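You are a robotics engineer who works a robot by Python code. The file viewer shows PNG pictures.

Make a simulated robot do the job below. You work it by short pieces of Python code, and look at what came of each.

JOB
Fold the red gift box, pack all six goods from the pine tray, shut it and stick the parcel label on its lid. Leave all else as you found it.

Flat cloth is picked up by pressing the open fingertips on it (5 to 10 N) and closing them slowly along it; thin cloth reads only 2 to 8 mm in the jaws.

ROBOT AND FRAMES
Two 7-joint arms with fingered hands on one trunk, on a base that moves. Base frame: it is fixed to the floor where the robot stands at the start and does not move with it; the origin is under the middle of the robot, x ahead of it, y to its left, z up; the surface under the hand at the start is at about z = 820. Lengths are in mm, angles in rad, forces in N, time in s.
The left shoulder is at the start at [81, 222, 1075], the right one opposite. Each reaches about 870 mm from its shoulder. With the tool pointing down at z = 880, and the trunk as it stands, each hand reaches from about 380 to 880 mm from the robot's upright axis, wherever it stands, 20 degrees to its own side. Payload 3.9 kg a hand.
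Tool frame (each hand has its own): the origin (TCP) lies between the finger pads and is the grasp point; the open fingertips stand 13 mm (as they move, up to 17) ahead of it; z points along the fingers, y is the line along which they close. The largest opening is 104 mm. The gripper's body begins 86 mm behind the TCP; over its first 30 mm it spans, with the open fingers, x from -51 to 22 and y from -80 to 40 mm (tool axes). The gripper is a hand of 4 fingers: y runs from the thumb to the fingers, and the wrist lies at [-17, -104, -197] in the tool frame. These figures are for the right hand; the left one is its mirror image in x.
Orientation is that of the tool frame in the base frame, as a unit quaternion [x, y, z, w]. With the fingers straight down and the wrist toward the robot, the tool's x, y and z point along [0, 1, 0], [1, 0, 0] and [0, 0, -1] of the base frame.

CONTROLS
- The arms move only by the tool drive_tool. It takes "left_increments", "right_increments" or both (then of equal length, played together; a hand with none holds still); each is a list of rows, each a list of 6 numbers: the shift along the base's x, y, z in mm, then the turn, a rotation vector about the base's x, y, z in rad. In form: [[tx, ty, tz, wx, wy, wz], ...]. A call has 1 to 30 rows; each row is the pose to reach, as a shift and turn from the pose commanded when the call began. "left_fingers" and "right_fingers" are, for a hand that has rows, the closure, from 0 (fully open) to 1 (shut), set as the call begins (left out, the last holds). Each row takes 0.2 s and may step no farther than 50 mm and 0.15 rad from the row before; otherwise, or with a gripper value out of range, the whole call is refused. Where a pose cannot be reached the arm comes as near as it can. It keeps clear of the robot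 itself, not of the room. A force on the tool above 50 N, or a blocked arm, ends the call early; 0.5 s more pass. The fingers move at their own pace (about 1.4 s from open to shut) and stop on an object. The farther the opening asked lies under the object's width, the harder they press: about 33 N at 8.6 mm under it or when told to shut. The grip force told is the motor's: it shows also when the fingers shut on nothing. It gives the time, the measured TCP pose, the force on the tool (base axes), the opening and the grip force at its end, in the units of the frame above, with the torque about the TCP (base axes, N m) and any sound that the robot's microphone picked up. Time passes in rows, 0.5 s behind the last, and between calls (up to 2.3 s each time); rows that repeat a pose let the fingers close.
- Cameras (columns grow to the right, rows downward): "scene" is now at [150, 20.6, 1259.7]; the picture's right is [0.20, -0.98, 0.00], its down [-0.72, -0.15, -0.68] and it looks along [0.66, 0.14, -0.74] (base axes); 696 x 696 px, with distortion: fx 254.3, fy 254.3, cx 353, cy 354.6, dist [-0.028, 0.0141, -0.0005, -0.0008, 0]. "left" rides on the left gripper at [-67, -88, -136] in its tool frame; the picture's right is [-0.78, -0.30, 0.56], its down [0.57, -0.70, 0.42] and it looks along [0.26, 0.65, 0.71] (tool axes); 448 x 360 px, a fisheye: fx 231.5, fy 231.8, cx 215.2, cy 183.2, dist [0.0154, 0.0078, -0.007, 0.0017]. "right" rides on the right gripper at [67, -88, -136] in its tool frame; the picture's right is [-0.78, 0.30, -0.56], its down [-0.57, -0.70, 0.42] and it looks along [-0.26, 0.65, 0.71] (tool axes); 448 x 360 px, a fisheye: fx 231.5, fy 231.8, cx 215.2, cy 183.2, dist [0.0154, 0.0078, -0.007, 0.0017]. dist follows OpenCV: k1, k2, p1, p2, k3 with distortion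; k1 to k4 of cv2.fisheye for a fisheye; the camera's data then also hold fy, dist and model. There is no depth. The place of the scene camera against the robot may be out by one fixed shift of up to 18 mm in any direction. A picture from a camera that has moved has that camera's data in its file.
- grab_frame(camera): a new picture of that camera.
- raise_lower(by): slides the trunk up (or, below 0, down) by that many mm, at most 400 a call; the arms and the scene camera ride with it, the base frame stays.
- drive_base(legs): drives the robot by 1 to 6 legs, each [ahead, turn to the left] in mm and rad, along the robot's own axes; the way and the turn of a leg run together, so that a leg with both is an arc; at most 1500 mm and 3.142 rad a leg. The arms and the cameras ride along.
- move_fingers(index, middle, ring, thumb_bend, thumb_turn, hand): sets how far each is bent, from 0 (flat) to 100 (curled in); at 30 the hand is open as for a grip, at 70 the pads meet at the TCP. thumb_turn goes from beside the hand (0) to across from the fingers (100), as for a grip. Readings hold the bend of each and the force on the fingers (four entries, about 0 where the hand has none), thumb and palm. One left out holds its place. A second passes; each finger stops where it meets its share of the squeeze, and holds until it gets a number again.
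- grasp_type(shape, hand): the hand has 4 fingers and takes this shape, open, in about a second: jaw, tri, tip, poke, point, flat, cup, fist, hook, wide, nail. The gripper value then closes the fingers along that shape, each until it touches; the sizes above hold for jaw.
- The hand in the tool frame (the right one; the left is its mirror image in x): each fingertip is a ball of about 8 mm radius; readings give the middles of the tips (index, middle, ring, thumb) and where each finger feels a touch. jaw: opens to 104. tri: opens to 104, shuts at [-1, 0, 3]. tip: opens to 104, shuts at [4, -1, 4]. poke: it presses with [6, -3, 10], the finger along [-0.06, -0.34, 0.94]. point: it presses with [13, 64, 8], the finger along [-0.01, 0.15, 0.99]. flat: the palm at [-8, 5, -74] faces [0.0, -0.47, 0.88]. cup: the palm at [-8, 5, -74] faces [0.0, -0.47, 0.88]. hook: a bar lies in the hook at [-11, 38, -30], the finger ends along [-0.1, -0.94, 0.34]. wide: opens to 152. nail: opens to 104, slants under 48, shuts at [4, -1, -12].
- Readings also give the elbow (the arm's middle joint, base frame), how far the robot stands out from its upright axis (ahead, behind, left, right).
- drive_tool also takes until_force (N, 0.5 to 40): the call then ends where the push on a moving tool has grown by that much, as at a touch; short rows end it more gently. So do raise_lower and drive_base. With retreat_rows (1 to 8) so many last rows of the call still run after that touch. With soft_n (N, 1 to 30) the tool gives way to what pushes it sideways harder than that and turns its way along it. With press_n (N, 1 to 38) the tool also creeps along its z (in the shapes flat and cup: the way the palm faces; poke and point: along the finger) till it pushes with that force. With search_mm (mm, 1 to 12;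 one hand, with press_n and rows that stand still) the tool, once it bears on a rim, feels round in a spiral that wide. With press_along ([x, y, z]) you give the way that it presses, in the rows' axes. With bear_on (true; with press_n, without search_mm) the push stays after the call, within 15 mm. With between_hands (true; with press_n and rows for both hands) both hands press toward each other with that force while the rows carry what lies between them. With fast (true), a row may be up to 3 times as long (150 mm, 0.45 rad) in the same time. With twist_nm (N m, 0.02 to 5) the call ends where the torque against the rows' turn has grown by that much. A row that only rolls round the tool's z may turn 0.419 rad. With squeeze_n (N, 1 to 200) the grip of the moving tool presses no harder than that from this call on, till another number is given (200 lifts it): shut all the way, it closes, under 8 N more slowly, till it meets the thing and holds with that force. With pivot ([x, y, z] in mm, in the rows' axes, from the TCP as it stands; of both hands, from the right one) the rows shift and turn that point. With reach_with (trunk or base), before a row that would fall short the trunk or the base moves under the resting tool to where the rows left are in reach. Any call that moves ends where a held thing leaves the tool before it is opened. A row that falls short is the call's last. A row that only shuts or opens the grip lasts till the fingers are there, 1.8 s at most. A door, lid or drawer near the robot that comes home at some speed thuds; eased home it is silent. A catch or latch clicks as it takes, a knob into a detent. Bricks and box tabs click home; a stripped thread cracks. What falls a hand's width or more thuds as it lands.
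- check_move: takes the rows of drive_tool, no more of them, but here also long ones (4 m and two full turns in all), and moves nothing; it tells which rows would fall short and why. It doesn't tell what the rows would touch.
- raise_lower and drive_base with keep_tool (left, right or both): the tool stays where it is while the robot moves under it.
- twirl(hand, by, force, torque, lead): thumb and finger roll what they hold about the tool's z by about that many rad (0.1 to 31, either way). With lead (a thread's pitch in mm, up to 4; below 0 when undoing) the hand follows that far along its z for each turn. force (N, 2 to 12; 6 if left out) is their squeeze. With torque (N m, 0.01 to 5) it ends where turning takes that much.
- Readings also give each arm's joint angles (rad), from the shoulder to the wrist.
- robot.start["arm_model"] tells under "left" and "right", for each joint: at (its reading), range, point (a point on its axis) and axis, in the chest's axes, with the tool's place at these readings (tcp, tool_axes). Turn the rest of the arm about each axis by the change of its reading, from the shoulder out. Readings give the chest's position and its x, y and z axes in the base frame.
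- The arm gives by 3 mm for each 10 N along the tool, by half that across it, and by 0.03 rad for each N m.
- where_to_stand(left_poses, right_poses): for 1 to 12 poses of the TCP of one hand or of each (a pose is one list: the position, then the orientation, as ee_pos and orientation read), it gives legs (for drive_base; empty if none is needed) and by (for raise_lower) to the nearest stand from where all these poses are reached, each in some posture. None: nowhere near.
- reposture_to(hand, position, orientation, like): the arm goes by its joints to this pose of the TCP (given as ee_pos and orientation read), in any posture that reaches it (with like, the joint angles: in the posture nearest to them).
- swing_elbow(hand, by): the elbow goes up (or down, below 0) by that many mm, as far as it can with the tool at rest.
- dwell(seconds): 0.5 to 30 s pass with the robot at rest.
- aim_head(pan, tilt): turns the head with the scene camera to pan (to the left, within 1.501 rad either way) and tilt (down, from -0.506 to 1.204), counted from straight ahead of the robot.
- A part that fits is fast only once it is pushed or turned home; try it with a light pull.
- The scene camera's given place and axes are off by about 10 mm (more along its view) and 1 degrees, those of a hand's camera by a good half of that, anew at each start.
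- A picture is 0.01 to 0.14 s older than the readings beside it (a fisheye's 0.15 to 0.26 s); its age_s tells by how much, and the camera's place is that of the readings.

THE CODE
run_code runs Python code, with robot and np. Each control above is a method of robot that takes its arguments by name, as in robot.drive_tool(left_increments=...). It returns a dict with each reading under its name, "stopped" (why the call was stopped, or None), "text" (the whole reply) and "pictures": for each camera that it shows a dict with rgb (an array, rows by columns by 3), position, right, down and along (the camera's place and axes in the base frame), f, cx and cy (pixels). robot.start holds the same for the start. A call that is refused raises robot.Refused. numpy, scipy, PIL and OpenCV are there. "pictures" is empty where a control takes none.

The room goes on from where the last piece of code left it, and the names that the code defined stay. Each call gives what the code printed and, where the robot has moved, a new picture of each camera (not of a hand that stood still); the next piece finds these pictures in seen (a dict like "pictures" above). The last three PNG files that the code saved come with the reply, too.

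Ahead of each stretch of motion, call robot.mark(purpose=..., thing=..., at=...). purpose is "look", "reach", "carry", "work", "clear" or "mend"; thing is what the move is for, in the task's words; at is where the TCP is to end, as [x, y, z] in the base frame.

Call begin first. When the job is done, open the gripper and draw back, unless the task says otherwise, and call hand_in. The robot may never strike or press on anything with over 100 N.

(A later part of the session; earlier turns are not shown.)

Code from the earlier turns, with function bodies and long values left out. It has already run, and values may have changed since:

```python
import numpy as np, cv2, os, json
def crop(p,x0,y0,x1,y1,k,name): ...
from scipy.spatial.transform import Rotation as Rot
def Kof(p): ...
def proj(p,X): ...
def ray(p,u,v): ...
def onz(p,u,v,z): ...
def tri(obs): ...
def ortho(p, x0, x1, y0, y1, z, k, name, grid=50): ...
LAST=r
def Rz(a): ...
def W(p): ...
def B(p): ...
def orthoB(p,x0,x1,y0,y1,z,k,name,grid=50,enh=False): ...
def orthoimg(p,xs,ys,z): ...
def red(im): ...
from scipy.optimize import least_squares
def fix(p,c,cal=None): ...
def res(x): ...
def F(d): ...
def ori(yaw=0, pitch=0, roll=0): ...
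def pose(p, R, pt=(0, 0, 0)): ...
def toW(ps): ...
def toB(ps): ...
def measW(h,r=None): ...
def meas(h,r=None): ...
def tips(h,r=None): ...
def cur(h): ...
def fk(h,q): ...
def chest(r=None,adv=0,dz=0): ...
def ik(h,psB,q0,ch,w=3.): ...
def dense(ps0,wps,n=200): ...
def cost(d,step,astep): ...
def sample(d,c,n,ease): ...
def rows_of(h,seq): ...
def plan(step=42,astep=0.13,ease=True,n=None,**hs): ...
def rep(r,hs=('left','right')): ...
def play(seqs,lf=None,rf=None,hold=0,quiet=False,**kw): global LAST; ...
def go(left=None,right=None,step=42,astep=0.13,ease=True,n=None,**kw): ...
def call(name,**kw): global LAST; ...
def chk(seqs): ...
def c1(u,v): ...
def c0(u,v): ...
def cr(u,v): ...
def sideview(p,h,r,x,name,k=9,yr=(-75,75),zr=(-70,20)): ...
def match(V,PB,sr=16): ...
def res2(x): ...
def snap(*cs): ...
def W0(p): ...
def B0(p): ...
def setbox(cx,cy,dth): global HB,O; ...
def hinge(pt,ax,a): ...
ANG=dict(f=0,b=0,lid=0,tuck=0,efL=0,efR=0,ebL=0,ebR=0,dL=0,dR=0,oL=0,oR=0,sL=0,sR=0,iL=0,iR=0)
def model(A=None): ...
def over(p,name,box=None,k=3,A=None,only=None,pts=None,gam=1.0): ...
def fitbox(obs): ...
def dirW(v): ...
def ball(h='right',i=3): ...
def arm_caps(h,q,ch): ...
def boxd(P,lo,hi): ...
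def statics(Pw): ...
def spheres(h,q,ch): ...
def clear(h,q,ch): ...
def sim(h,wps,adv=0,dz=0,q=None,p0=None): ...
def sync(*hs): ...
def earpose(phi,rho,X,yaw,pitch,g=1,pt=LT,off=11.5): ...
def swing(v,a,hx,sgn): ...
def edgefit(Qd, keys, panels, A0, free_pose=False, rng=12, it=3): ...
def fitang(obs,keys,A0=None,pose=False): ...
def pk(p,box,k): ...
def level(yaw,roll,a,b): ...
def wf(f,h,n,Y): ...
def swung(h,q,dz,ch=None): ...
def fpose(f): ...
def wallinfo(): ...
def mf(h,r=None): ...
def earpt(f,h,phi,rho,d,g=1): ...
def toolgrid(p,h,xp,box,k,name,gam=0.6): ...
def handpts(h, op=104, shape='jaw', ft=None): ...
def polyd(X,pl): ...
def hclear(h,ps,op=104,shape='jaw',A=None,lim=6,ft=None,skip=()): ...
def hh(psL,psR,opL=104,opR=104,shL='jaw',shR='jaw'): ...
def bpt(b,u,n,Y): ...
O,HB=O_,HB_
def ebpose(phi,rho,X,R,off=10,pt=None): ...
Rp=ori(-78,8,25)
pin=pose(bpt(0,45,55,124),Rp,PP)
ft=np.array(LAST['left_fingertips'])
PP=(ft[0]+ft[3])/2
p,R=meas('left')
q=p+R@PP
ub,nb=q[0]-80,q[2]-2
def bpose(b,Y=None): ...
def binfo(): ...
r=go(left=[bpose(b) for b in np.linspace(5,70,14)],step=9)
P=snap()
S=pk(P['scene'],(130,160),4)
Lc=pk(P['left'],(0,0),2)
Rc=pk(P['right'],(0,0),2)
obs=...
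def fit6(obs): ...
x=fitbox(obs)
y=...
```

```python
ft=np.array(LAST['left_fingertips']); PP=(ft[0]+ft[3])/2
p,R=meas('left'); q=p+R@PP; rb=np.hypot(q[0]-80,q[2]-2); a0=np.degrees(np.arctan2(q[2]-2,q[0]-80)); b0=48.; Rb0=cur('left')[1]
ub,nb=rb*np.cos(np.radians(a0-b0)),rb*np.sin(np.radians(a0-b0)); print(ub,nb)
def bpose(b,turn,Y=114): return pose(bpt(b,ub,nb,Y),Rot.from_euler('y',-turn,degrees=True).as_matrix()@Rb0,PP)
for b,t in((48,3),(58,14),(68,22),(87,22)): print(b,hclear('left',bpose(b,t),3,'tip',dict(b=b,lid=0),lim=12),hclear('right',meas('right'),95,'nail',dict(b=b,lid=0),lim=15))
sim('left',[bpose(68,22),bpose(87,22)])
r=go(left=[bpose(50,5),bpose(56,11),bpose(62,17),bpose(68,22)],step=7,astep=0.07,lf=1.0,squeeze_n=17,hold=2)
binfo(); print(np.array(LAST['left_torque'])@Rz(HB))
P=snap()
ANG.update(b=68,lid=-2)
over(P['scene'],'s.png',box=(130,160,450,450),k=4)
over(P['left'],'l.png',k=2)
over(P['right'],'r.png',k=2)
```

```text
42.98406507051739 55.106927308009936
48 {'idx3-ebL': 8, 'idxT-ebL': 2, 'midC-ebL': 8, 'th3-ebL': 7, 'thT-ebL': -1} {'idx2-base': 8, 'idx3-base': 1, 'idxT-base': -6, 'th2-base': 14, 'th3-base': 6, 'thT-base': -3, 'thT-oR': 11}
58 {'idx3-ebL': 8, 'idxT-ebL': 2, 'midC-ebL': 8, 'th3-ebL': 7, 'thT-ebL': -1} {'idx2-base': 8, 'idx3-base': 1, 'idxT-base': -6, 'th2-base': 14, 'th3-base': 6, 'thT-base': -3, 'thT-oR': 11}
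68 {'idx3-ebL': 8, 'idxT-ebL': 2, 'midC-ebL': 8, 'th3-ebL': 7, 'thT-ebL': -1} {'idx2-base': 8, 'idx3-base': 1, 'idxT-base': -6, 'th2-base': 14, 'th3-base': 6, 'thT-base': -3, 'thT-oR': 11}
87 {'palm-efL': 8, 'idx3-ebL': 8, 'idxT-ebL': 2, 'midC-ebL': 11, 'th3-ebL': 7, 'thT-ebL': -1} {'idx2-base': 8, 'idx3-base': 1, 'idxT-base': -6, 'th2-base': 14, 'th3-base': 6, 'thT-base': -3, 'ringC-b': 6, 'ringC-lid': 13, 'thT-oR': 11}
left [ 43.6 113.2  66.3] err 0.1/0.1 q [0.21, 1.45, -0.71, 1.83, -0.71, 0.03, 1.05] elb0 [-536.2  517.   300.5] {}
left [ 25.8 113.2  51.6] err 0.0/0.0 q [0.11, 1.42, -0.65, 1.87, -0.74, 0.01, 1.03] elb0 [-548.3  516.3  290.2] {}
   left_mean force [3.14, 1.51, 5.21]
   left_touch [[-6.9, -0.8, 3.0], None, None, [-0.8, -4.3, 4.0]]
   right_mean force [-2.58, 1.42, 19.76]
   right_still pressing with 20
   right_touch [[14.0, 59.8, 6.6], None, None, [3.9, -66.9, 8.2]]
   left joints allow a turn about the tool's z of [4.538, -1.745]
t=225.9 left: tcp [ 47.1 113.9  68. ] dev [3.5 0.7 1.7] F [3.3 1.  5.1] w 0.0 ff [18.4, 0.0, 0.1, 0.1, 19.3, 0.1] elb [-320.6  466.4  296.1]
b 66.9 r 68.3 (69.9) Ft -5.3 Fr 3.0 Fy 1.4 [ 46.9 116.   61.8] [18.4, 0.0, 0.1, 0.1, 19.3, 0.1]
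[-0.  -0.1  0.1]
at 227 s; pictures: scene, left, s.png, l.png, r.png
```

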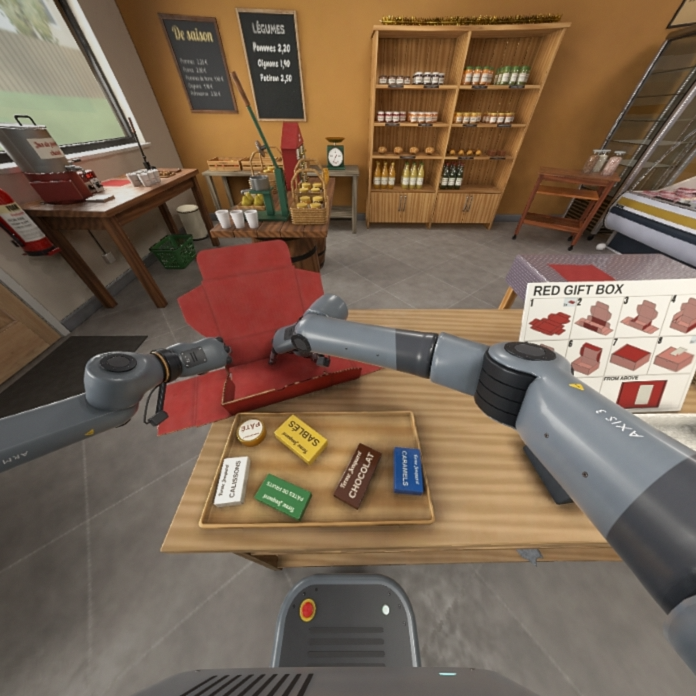

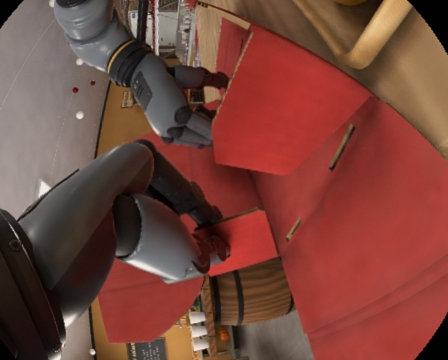

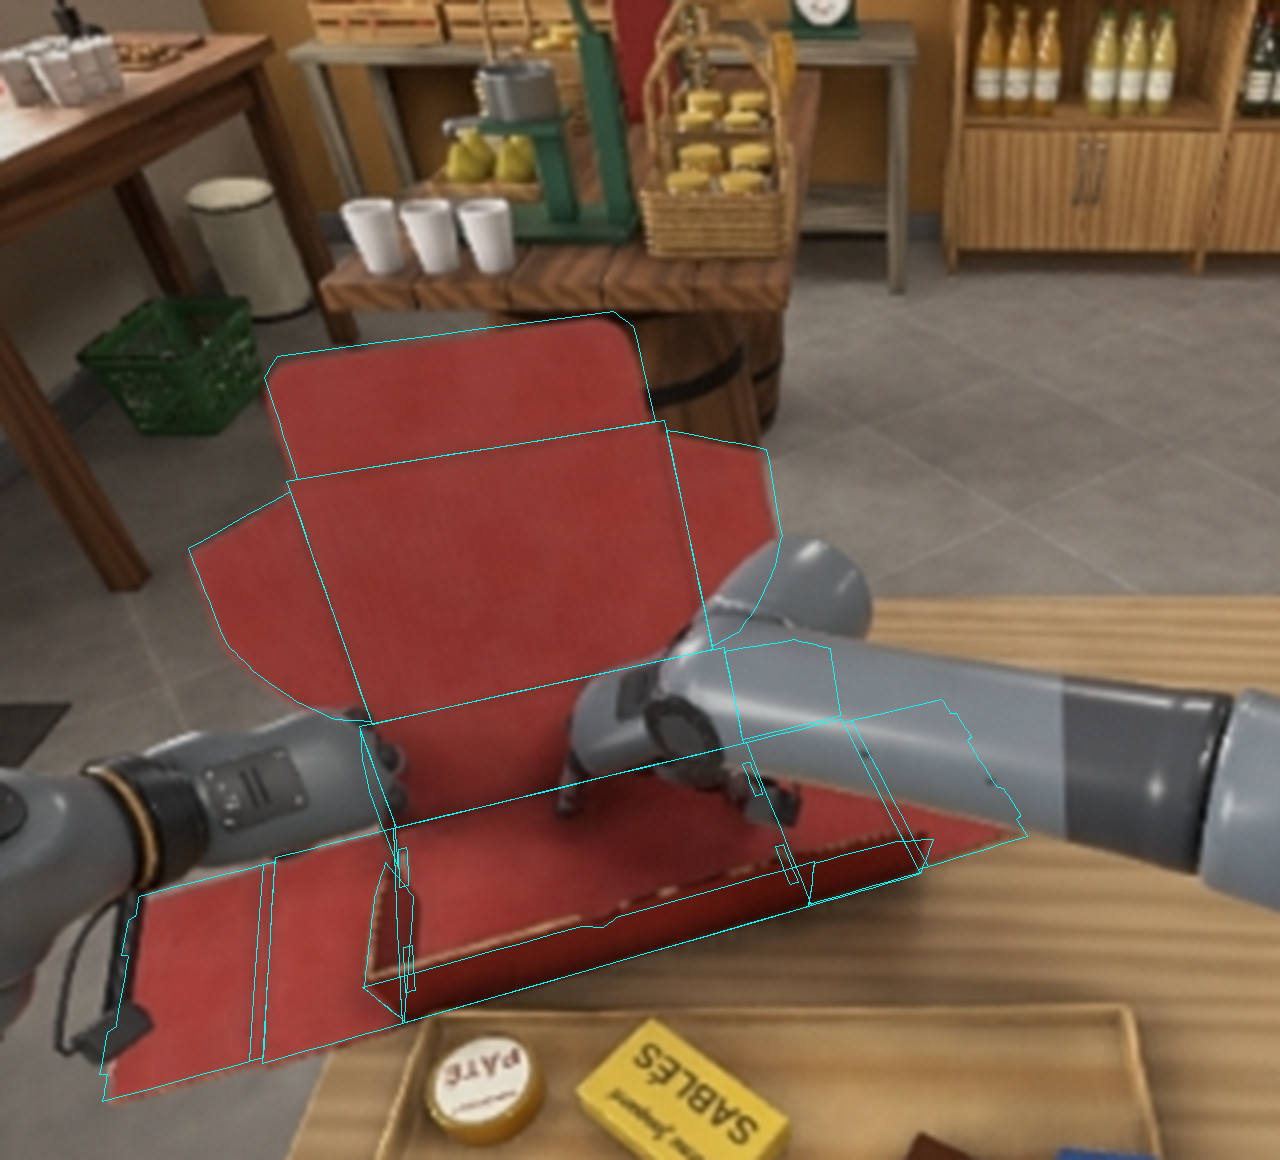

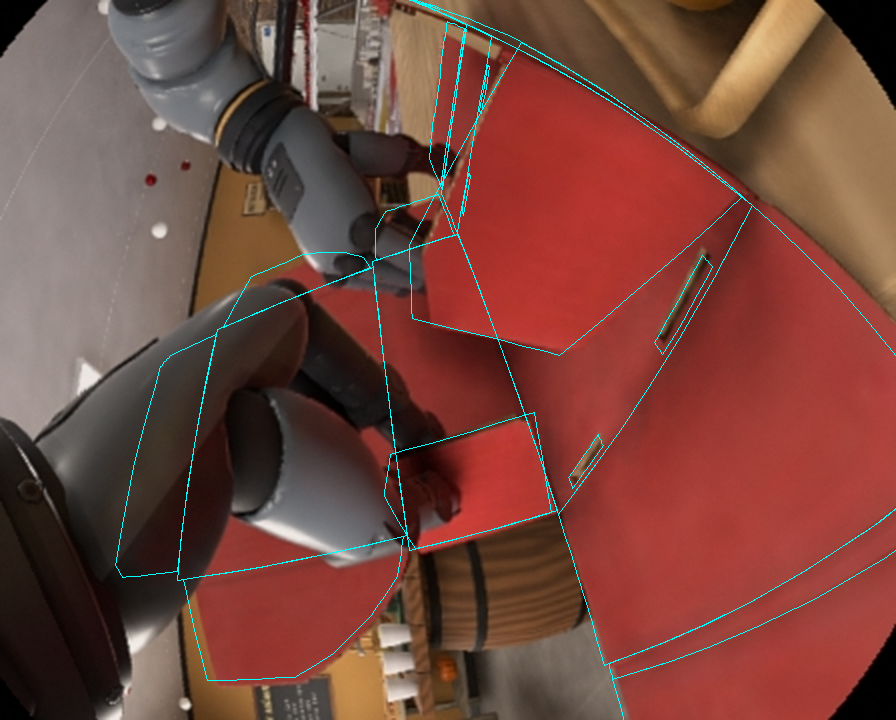

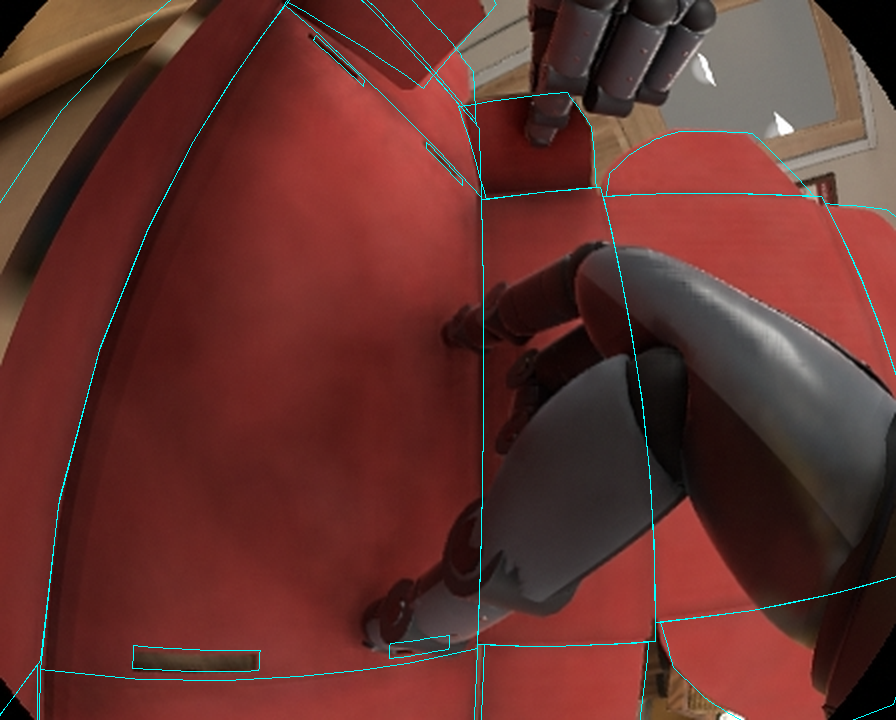

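```python
r=go(left=[bpose(74,23),bpose(80,24),bpose(86,24)],step=6,astep=0.07,hold=2)
binfo(); print(np.array(LAST['left_torque'])@Rz(HB),mf('right'),LAST['right_finger forces'])
P=snap()
ANG.update(b=84,lid=0)
over(P['scene'],'s.png',box=(130,160,450,450),k=4)
over(P['left'],'l.png',k=2)
over(P['right'],'r.png',k=2)
```

```text
left_mean force [0.83, 2.18, 6.85]
   left_touch [[-6.6, -1.5, 4.2], None, None, [-0.5, -4.1, 3.6]]
   right_mean force [-2.47, 1.45, 19.46]
   right_still pressing with 20
   right_touch [[14.3, 59.7, 6.9], None, None, [4.0, -67.5, 8.1]]
   left joints allow a turn about the tool's z of [4.538, -1.396]
t=230.7 left: tcp [ 27.3 113.   55.4] dev [ 0.9 -0.1  2.9] F [0.6 2.5 7. ] w 0.0 ff [17.6, 0.0, 0.1, 0.1, 19.6, 0.1] elb [-341.9  469.8  275.3]
b 85.8 r 71.2 (69.9) Ft -5.7 Fr 3.9 Fy 2.1 [ 27.2 115.   49.8] [17.6, 0.0, 0.1, 0.1, 19.6, 0.1]
[-0.  -0.1  0.1] [-2.4  1.6 19.5] [7.3, 0.0, 0.0, 0.1, 12.1, 0.0]
at 232 s; pictures: scene, left, s.png, l.png, r.png
```

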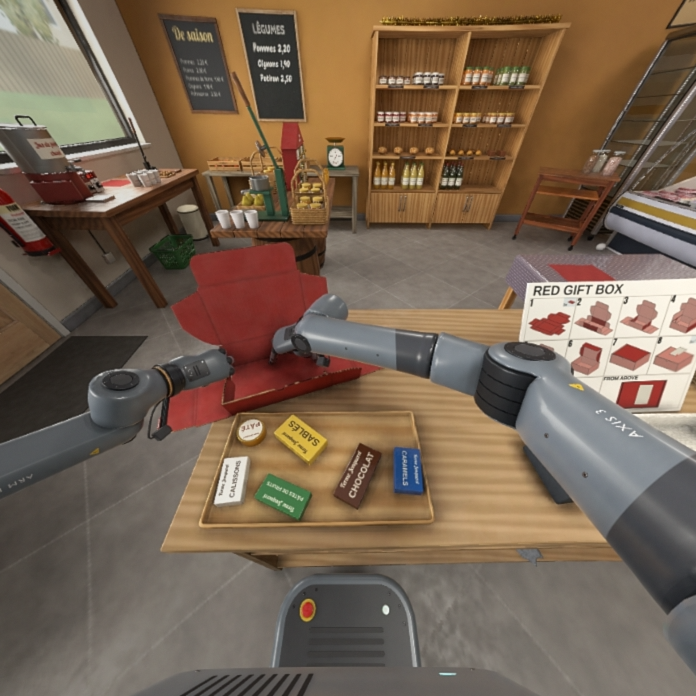

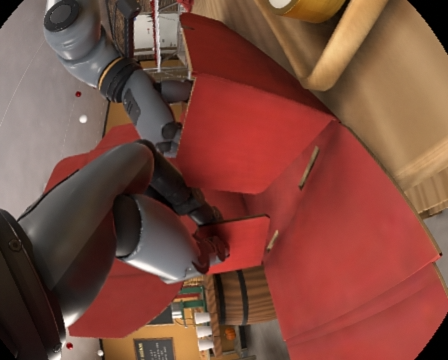

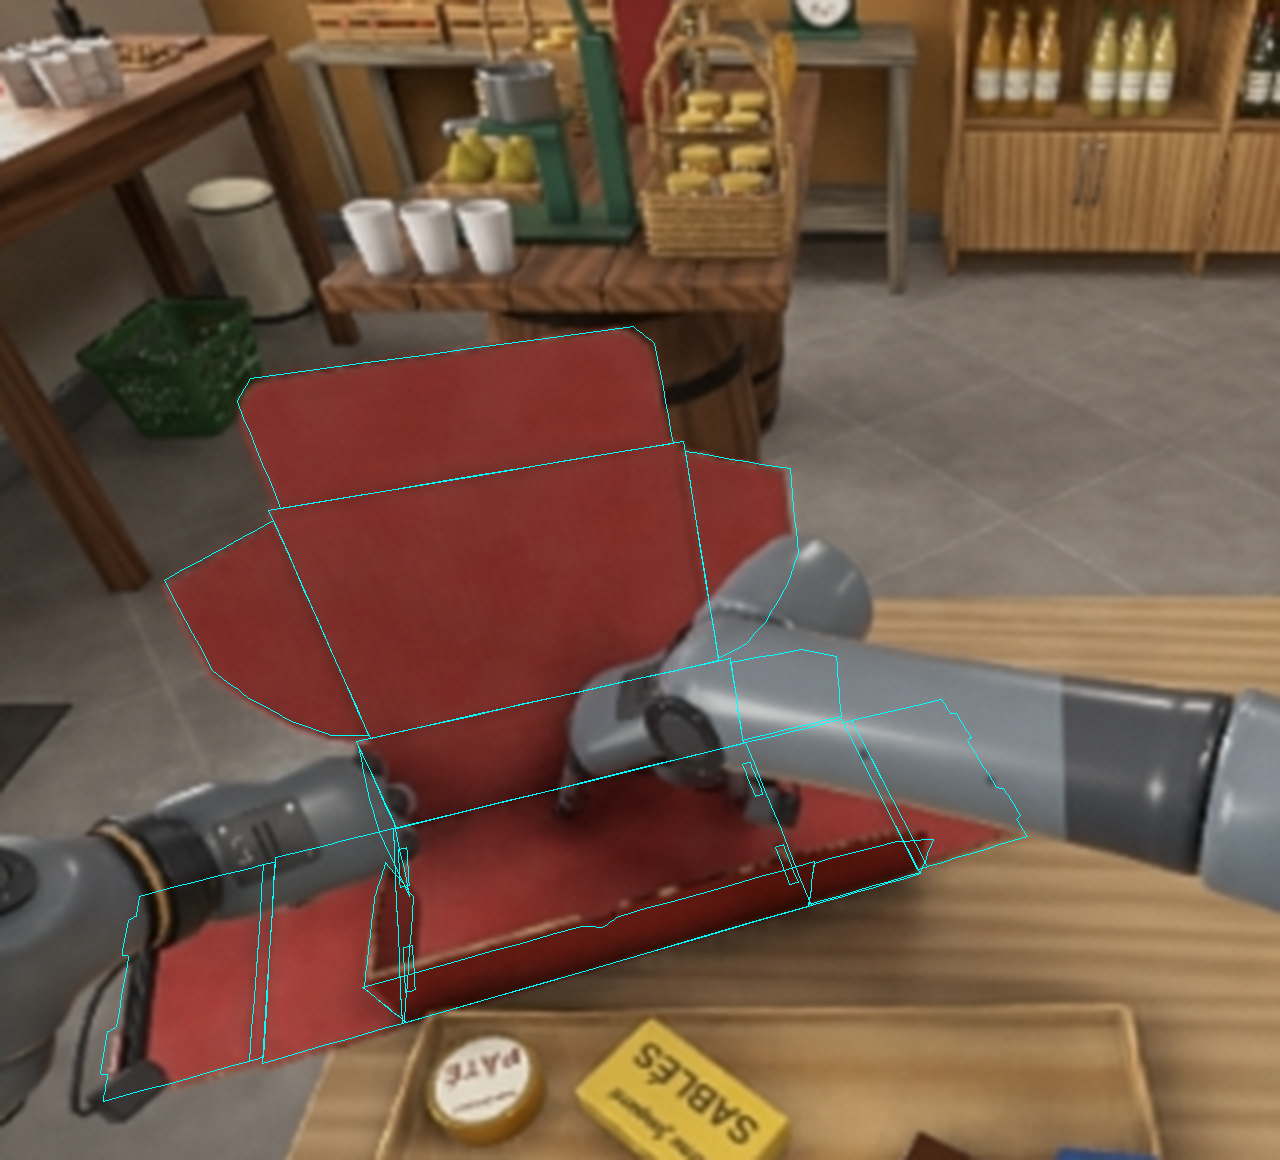

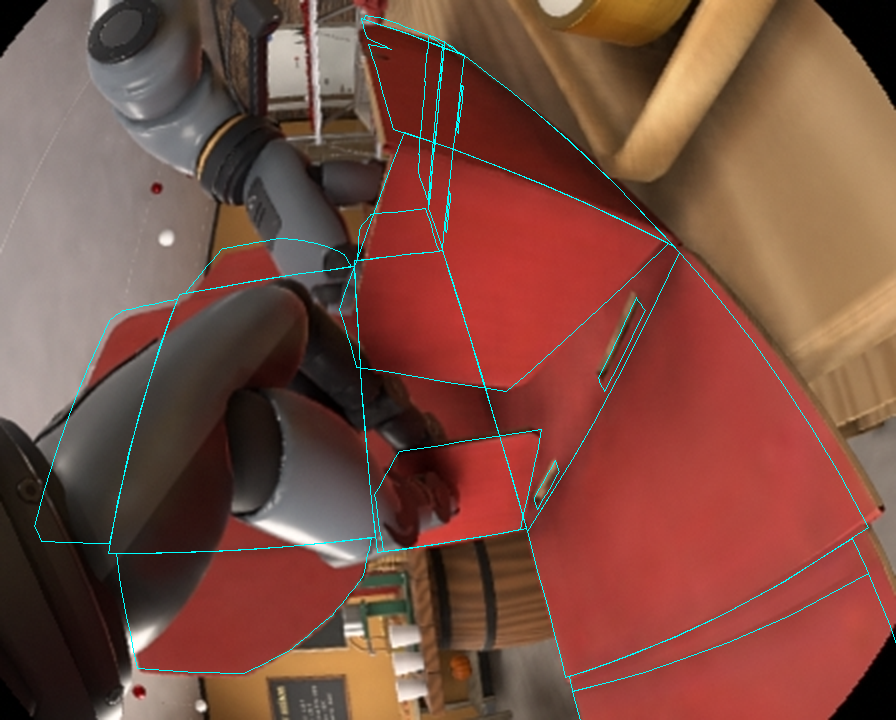

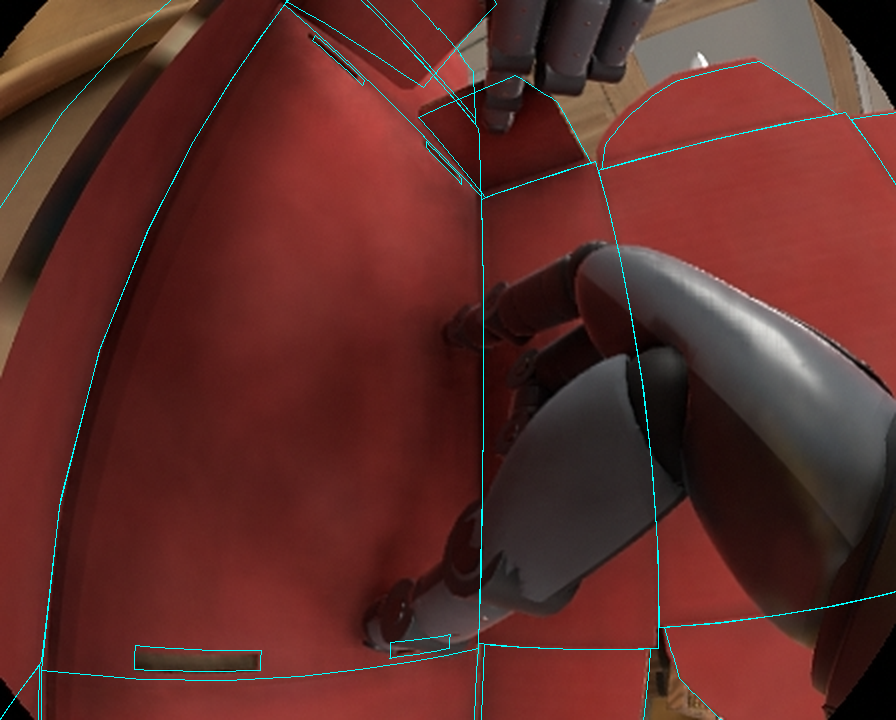

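```python
ANG.update(b=84,lid=0,f=72,efL=101,ebL=97)
FT1=[[12,59,3],[-11,60,4],[-35,60,0],[0,-15,2]]; RI=np.array([12,59,3.])
def ebpt(b,h,phi,rho,d,g=-1):
    t=np.radians(phi); return bpt(b,h,rho*np.sin(t)-d*np.cos(t),g*(121+rho*np.cos(t)+d*np.sin(t)))
pR,RR=meas('right')
w0=(pR+[-45,-25,45],ori(55,5,-12))
Rf=ori(5,20,20)
path=[(0,w0),(0,pose([45,-150,62],ori(25,15,8),RI)),(0,pose([70,-216,54],Rf,RI)),(0,pose([98,-214,52],Rf,RI)),(0,pose(ebpt(84,48,0,62,16),Rf,RI))]
fold=[(a,pose(ebpt(84,48,a,rh,9.5),ori(yw,20,rl),RI)) for a,rh,yw,rl in((20,58,5,20),(45,56,5,18),(70,55,4,14),(95,55,2,10),(120,55,0,6),(145,55,-3,3),(166,55,-5,0))]
for a,w in path+fold: print(a,w[0],hclear('right',w,ft=FT1,A=dict(ebR=a),lim=8),hh(meas('left'),w,3,104,'tip'))
q=sim('right',[w for a,w in path+fold])
Rh=ori(82,-10,-20)
hold=pose([0,0,0],Rh,(0,-3,3)); c=ebpt(84,18,105,56,0); hp=pose(c,Rh,(-3,-4,3)); hp=(hp[0]+[0,0,11-(hp[0]+Rh@RI)[2]],Rh)
print(hp[0],hp[0]+np.array(FT1)@Rh.T,hclear('right',hp,ft=FT1,A=dict(ebR=105),lim=12),hh(meas('left'),hp,3,104,'tip'))
q=sim('right',[(hp[0]+[-20,-20,85],ori(60,0,-15)),hp],q=q,p0=fold[-1][1])
```

```text
0 [ -6.1 -75.8  58.4] {} (76, 'idx1', 'idx2')
0 [  -3.1 -183.6   48.1] {} (212, 'idx1', 'idxT')
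0 [  14.2 -226.2   33.6] {} (282, 'idx1', 'idxT')
0 [  42.2 -224.2   31.6] {} (275, 'idx1', 'cam')
0 [  45.1 -193.2   27.6] {'idx1-ebR': 4, 'idx2-ebR': 0, 'idx3-ebR': 2, 'idxT-ebR': 6} (244, 'idx1', 'cam')
20 [  18.4 -189.    30.5] {'idx1-ebR': 5, 'idx2-ebR': -2, 'idx3-ebR': -2, 'idxT-ebR': 0} (247, 'idx1', 'idxT')
45 [  -3.4 -178.3   33. ] {'idx1-ebR': 6, 'idx2-ebR': 0, 'idx3-ebR': 0, 'idxT-ebR': 0} (231, 'idx1', 'idxT')
70 [ -19.  -160.1   35.1] {'idx2-ebR': 2, 'idx3-ebR': 1, 'idxT-ebR': 0} (210, 'idx1', 'idxT')
95 [ -26.4 -136.4   36.4] {'idx2-ebR': 3, 'idx3-ebR': 1, 'idxT-ebR': 0} (186, 'idx1', 'idxT')
120 [ -23.5 -111.8   36.7] {'idx2-ebR': 3, 'idx3-ebR': 2, 'idxT-ebR': 0} (162, 'idx1', 'idx2')
145 [-11.1 -89.5  35.9] {'idx2-ebR': 4, 'idx3-ebR': 2, 'idxT-ebR': 0} (128, 'palm', 'cam')
166 [  5.3 -77.   34.7] {'idx2-ebR': 4, 'idx3-ebR': 2, 'idxT-ebR': 0, 'midT-ebR': 7} (98, 'palm', 'cam')
right [ -6.1 -75.8  58.4] err 0.0/0.0 q [1.15, 0.53, -1.23, 1.55, 1.15, -0.76, -0.14] elb0 [-268.2 -265.2  268.6] {}
right [  -3.1 -183.6   48.1] err 0.0/0.0 q [0.89, 0.71, -1.03, 1.6, 1.04, -0.62, 0.28] elb0 [-311.2 -335.6  228.9] {}
right [  14.2 -226.2   33.6] err 0.0/0.0 q [0.65, 0.61, -0.83, 1.55, 0.64, -0.56, 0.69] elb0 [-350.6 -328.6  169.4] {'printer': (35, 'upper')}
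right [  42.2 -224.2   31.6] err 0.0/0.0 q [0.74, 0.55, -0.85, 1.42, 0.7, -0.53, 0.65] elb0 [-331.9 -306.8  177.5] {'printer': (49, 'upper')}
right [  45.1 -193.2   27.6] err 0.0/0.0 q [0.72, 0.47, -0.85, 1.4, 0.59, -0.55, 0.71] elb0 [-333.4 -288.2  166.8] {'printer': (48, 'upper')}
right [  18.4 -189.    30.5] err 0.0/0.0 q [0.64, 0.52, -0.83, 1.54, 0.53, -0.6, 0.75] elb0 [-351.2 -305.3  155.8] {'printer': (30, 'upper')}
right [  -3.4 -178.3   33. ] err 0.0/0.0 q [0.58, 0.53, -0.82, 1.64, 0.42, -0.66, 0.79] elb0 [-365.7 -312.5  145.9] {'printer': (18, 'upper')}
right [ -19.  -160.1   35.1] err 0.0/0.0 q [0.54, 0.49, -0.84, 1.71, 0.26, -0.75, 0.85] elb0 [-376.1 -306.7  134.5] {'printer': (12, 'upper'), 'goods': (54, 'fore2')}
right [ -26.4 -136.4   36.4] err 0.0/0.0 q [0.53, 0.43, -0.87, 1.73, 0.1, -0.85, 0.91] elb0 [-380.3 -289.6  124.6] {'printer': (17, 'upper'), 'goods': (44, 'fore2')}
right [ -23.5 -111.8   36.7] err 0.0/0.0 q [0.55, 0.35, -0.92, 1.69, -0.02, -0.94, 0.96] elb0 [-375.8 -265.   120.8] {'printer': (35, 'upper'), 'goods': (35, 'fore2')}
right [-11.1 -89.5  35.9] err 0.0/0.0 q [0.6, 0.25, -0.95, 1.6, -0.12, -1.02, 1.01] elb0 [-367.2 -234.1  122.3] {'goods': (28, 'fore1')}
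right [  5.3 -77.   34.7] err 0.0/0.0 q [0.66, 0.18, -0.98, 1.49, -0.17, -1.05, 1.04] elb0 [-356.6 -208.4  129.7] {'goods': (32, 'fore1')}
[  25.1 -101.6   27.5] [[  26.5  -43.6   11. ]
 [  48.4  -45.9   17.8]
 [  69.5  -48.1   29.7]
 [  22.8 -116.5   28.1]] {'idx3-base': 6, 'idxT-base': -1, 'midT-base': 7, 'ring2-b': 9, 'ring3-b': 7, 'ringT-b': 4, 'th2-ebR': 11, 'th3-ebR': 7, 'thT-ebR': 2} (100, 'idx1', 'idx1')
right [   5.1 -121.6  112.5] err 0.0/0.0 q [1.1, 0.5, -0.95, 1.51, 1.17, -1.05, -0.4] elb0 [-271.  -262.6  259.3] {'goods': (52, 'fore1')}
right [  25.1 -101.6   27.5] err 0.0/0.0 q [1.15, 0.31, -1.08, 1.2, 1.26, -1.0, -0.88] elb0 [-268.7 -205.6  251.2] {}
at 232 s; pictures: none, as the robot has not moved
```

```python
FT1=[[12,59,3],[-11,40,6],[-33,31,2],[0,-15,2]]
Rf=ori(30,14,8)
path=[(0,w0),(0,pose([45,-150,62],ori(40,12,0),RI)),(0,pose([70,-216,54],Rf,RI)),(0,pose([100,-214,52],Rf,RI)),(0,pose(ebpt(84,47,0,62,17),Rf,RI))]
fold=[(a,pose(ebpt(84,47,a,rh,9.5),ori(yw,14,rl),RI)) for a,rh,yw,rl in((20,58,30,8),(45,56,30,6),(70,55,30,3),(95,55,30,0),(120,55,30,-3),(145,55,30,-6),(167,55,30,-8))]
for a,w in path+fold: print(a,w[0],hclear('right',w,ft=FT1,A=dict(ebR=a),lim=9),hh(meas('left'),w,3,104,'tip'))
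q=sim('right',[w for a,w in path+fold])
```

```text
0 [ -6.1 -75.8  58.4] {} (76, 'idx1', 'idx2')
0 [   8.  -196.7   52.7] {} (211, 'idx1', 'idx2')
0 [  24.9 -253.9   41.1] {} (281, 'idx1', 'idxT')
0 [  54.9 -251.9   39.1] {} (288, 'idx1', 'idxT')
0 [  56.8 -220.9   34. ] {'idx1-ebR': 7, 'idx2-ebR': 3, 'idx3-ebR': 5, 'idxT-ebR': 7} (259, 'idx1', 'idxT')
20 [  29.  -216.7   37. ] {'idx1-ebR': 6, 'idx2-ebR': -1, 'idx3-ebR': -1, 'idxT-ebR': 0, 'midT-ebR': 9} (247, 'idx1', 'idxT')
45 [   7.4 -205.6   39.6] {'idx1-ebR': 7, 'idx2-ebR': 0, 'idx3-ebR': 0, 'idxT-ebR': 0} (230, 'idx1', 'idxT')
70 [  -7.8 -187.6   41.8] {'idx1-ebR': 9, 'idx2-ebR': 0, 'idx3-ebR': 0, 'idxT-ebR': 0} (209, 'idx1', 'idx3')
95 [ -14.6 -165.    43.2] {'idx2-ebR': 1, 'idx3-ebR': 0, 'idxT-ebR': 0} (185, 'idx1', 'idx2')
120 [ -11.1 -141.6   43.5] {'idx2-ebR': 1, 'idx3-ebR': 1, 'idxT-ebR': 0} (161, 'idx1', 'idx2')
145 [   2.2 -121.7   42.8] {'idx2-ebR': 2, 'idx3-ebR': 1, 'idxT-ebR': 0} (143, 'idx1', 'idx2')
167 [  19.9 -110.2   41.4] {'idx2-ebR': 3, 'idx3-ebR': 2, 'idxT-ebR': 0, 'mid2-ebR': 8, 'mid3-ebR': 8} (135, 'idx1', 'idx1')
right [ -6.1 -75.8  58.4] err 0.0/0.0 q [1.15, 0.53, -1.23, 1.55, 1.15, -0.76, -0.14] elb0 [-268.2 -265.2  268.6] {}
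right [   8.  -196.7   52.7] err 0.0/0.0 q [1.03, 0.7, -1.07, 1.46, 1.42, -0.69, -0.25] elb0 [-289.4 -320.4  259.5] {}
right [  24.9 -253.9   41.1] err 0.0/0.0 q [1.0, 0.69, -0.99, 1.3, 1.55, -0.67, -0.28] elb0 [-293.1 -321.8  251.9] {}
right [  54.9 -251.9   39.1] err 0.1/0.1 q [1.06, 0.57, -0.96, 1.08, 1.61, -0.71, -0.4] elb0 [-278.  -283.9  254.6] {}
right [  56.8 -220.9   34. ] err 0.0/0.0 q [1.06, 0.54, -1.01, 1.12, 1.54, -0.67, -0.31] elb0 [-277.4 -276.1  250.8] {}
right [  29.  -216.7   37. ] err 0.0/0.0 q [1.0, 0.64, -1.03, 1.32, 1.45, -0.64, -0.16] elb0 [-290.  -309.   246.4] {}
right [   7.4 -205.6   39.6] err 0.1/0.1 q [0.95, 0.71, -1.04, 1.49, 1.28, -0.62, -0.01] elb0 [-301.5 -329.3  241.4] {}
right [  -7.8 -187.6   41.8] err 0.0/0.0 q [0.9, 0.72, -1.04, 1.6, 1.08, -0.63, 0.14] elb0 [-310.2 -336.7  231.8] {}
right [ -14.6 -165.    43.2] err 0.0/0.0 q [0.87, 0.69, -1.05, 1.66, 0.9, -0.67, 0.25] elb0 [-313.9 -331.8  220.6] {}
right [ -11.1 -141.6   43.5] err 0.0/0.0 q [0.87, 0.63, -1.06, 1.66, 0.76, -0.7, 0.32] elb0 [-311.6 -316.3  211.5] {}
right [   2.2 -121.7   42.8] err 0.0/0.0 q [0.89, 0.55, -1.08, 1.61, 0.66, -0.72, 0.36] elb0 [-305.3 -294.1  207.1] {}
right [  19.9 -110.2   41.4] err 0.0/0.0 q [0.93, 0.48, -1.1, 1.52, 0.63, -0.72, 0.36] elb0 [-298.2 -272.9  208. ] {}
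at 232 s; pictures: none, as the robot has not moved
```

```python
sync('right'); pR,RR=cur('right'); ex=-RR[:,2]*13
robot.mark(purpose='reach',thing='red gift box: right back ear',at=list(map(float,W(path[4][1][0]))))
r=go(right=[(pR+ex+[-3,0,6],RR),(w0[0]+ex,w0[1])],step=18)
sync('right'); binfo()
r=call('move_fingers',hand='right',index=30,middle=46,ring=52,thumb_bend=61,thumb_turn=100); print(r['right_fingertips'],r['right_bend'])
P=snap()
over(P['scene'],'s.png',box=(130,160,450,450),k=4)
over(P['left'],'l.png',k=2)
over(P['right'],'r.png',k=2)
```

```text
left_touch [[-7.5, -1.6, 3.2], None, None, [-0.7, -4.0, 4.2]]
   right joints allow a turn about the tool's z of [2.443, -1.222]
t=233.6 right: tcp [-11.5 -77.7  57. ] dev [ -1.1  -3.3 -13.6] F [-0.2 -0.3  0.1] w 98.7 ff [0.0, 0.0, 0.1, 0.0, 0.0, 0.0] elb [-386.3 -360.9  267.9]
b 85.4 r 68.6 (69.9) Ft -4.0 Fr 8.5 Fy 1.1 [ 29.4 114.7  48.4] [17.7, 0.0, 0.0, 0.1, 19.7, 0.0]
[[11.3, 55.3, 3.3], [-10.8, 20.3, -13.7], [-30.7, 11.5, -20.9], [0.4, -19.9, 3.4]] [33.0, 71.0, 74.0, 62.0, 100.0]
at 236 s; pictures: scene, right, s.png, l.png, r.png
```

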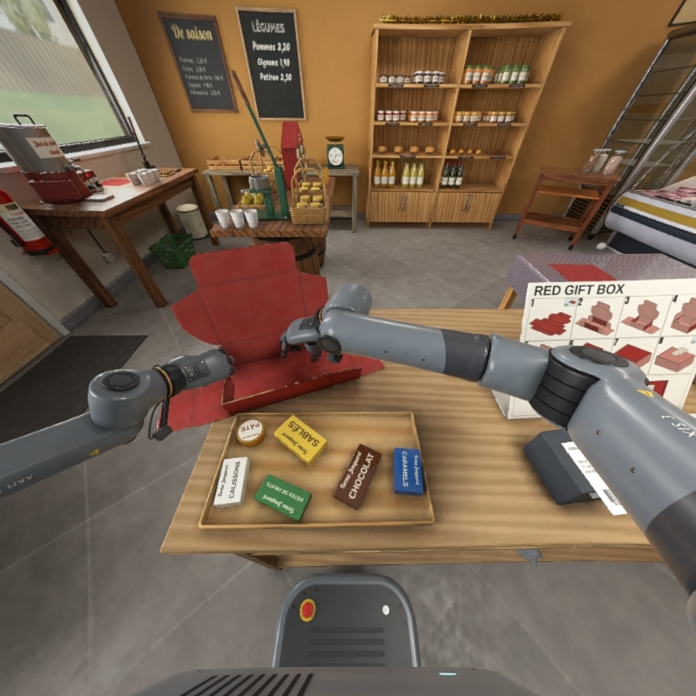

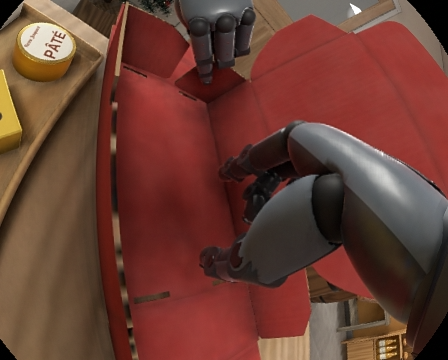

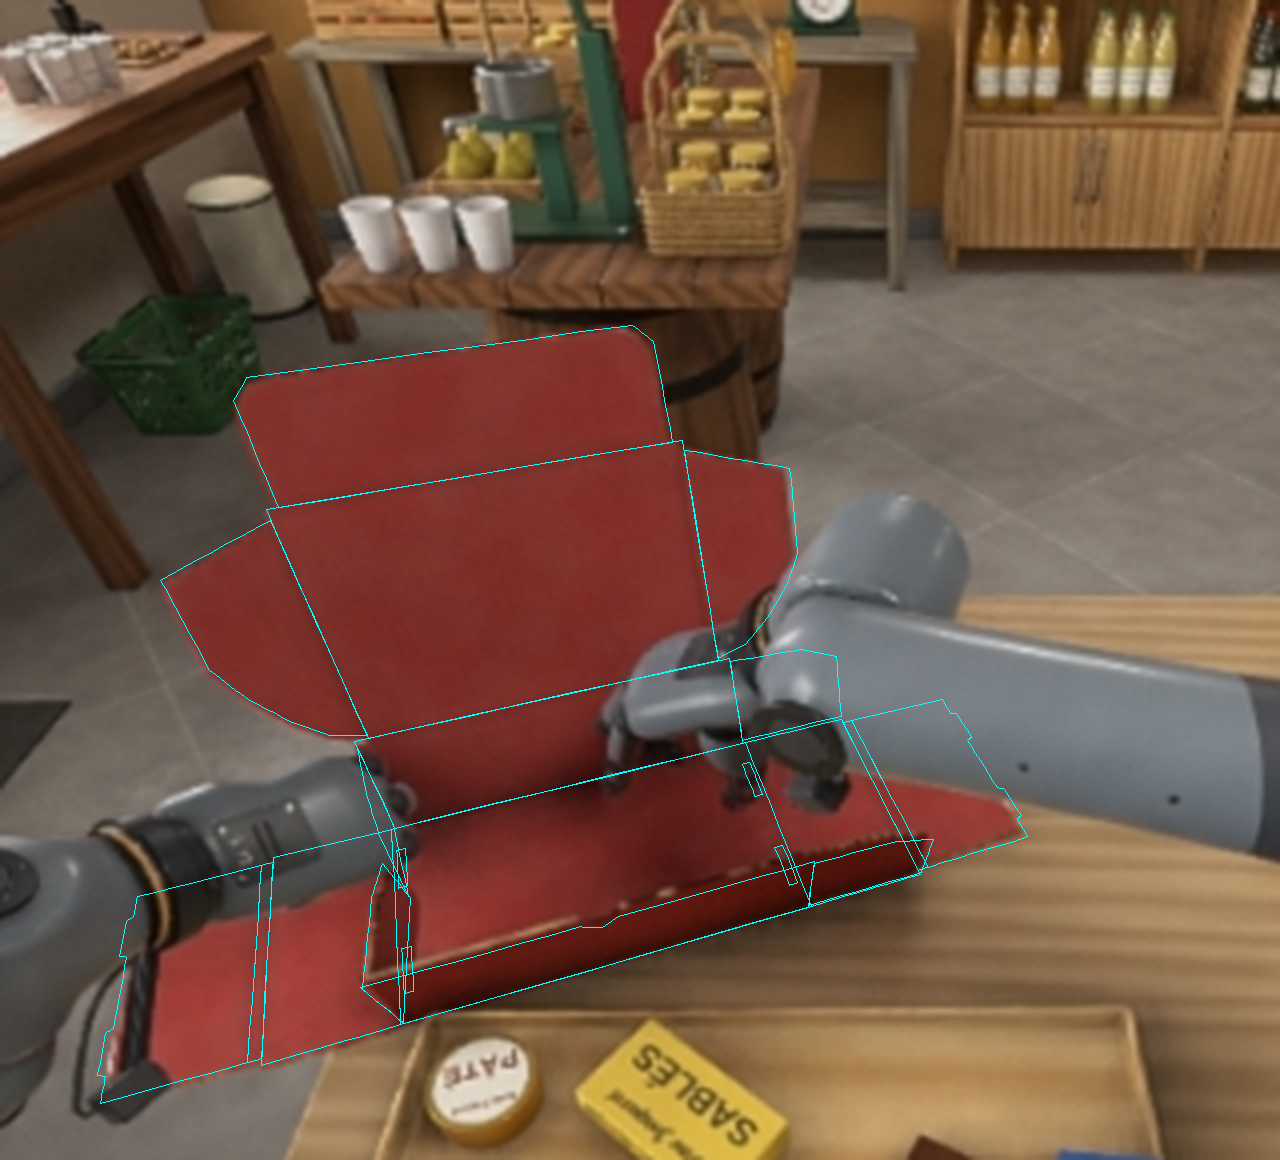

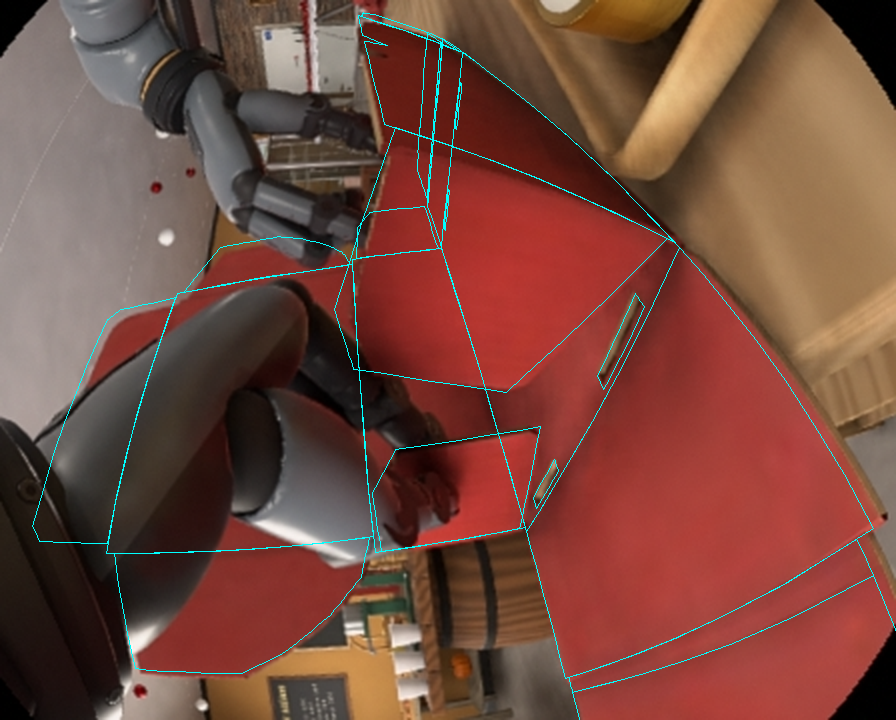

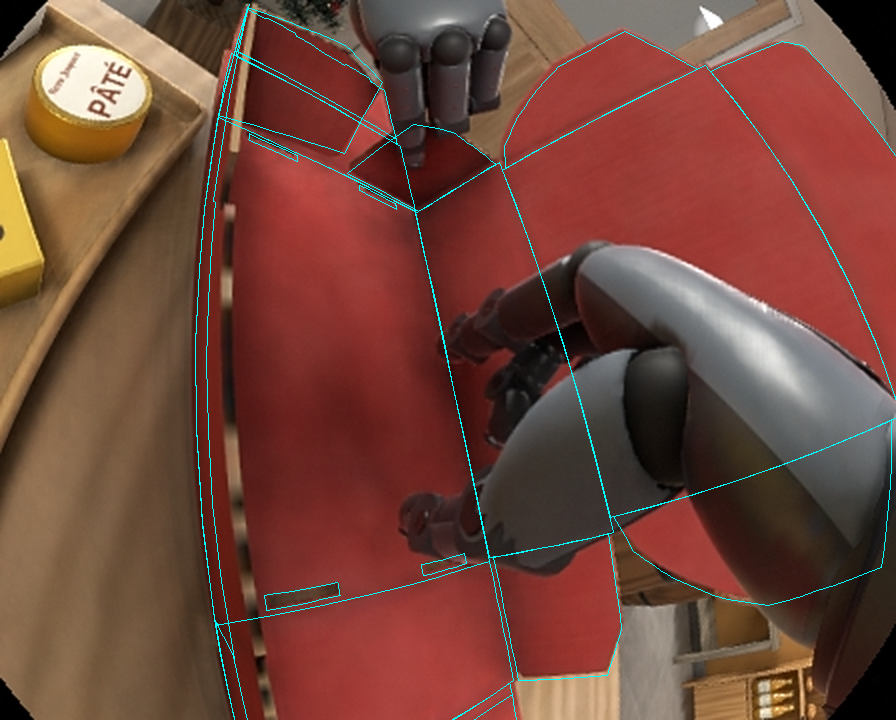

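```python
r=go(right=[w for a,w in path[1:]],step=34)
print(r['right_fingertips'],r['right_bend'],tips('right'),B0(r['right_elbow']))
P=snap('scene','right')
over(P['scene'],'s.png',box=(200,200,560,480),k=3)
over(P['right'],'r.png',k=2)
```

```text
left_touch [[-7.2, -1.2, 3.9], None, None, [-0.5, -3.8, 2.4]]
   right joints allow a turn about the tool's z of [0.0, -0.349]
t=238.0 right: tcp [  58.6 -221.2   34.4] dev [ 1.8 -0.3  0.4] F [ 0.5 -0.3  0.2] w 61.7 ff [0.2, 0.0, 0.1, 0.0, 0.0, 0.1] elb [-394.3 -366.5  256.9]
[[11.3, 55.3, 3.3], [-11.1, 39.0, 3.7], [-31.9, 28.2, -1.0], [0.4, -19.9, 3.4]] [32.0, 46.0, 55.0, 62.0, 100.0] [[ 100.9 -185.6   46. ]
 [  98.  -212.1   38.5]
 [  98.4 -235.9   37.3]
 [  41.8 -229.1   26.5]] [-272.  -276.7  256.9]
at 238 s; pictures: scene, right, s.png, r.png
```

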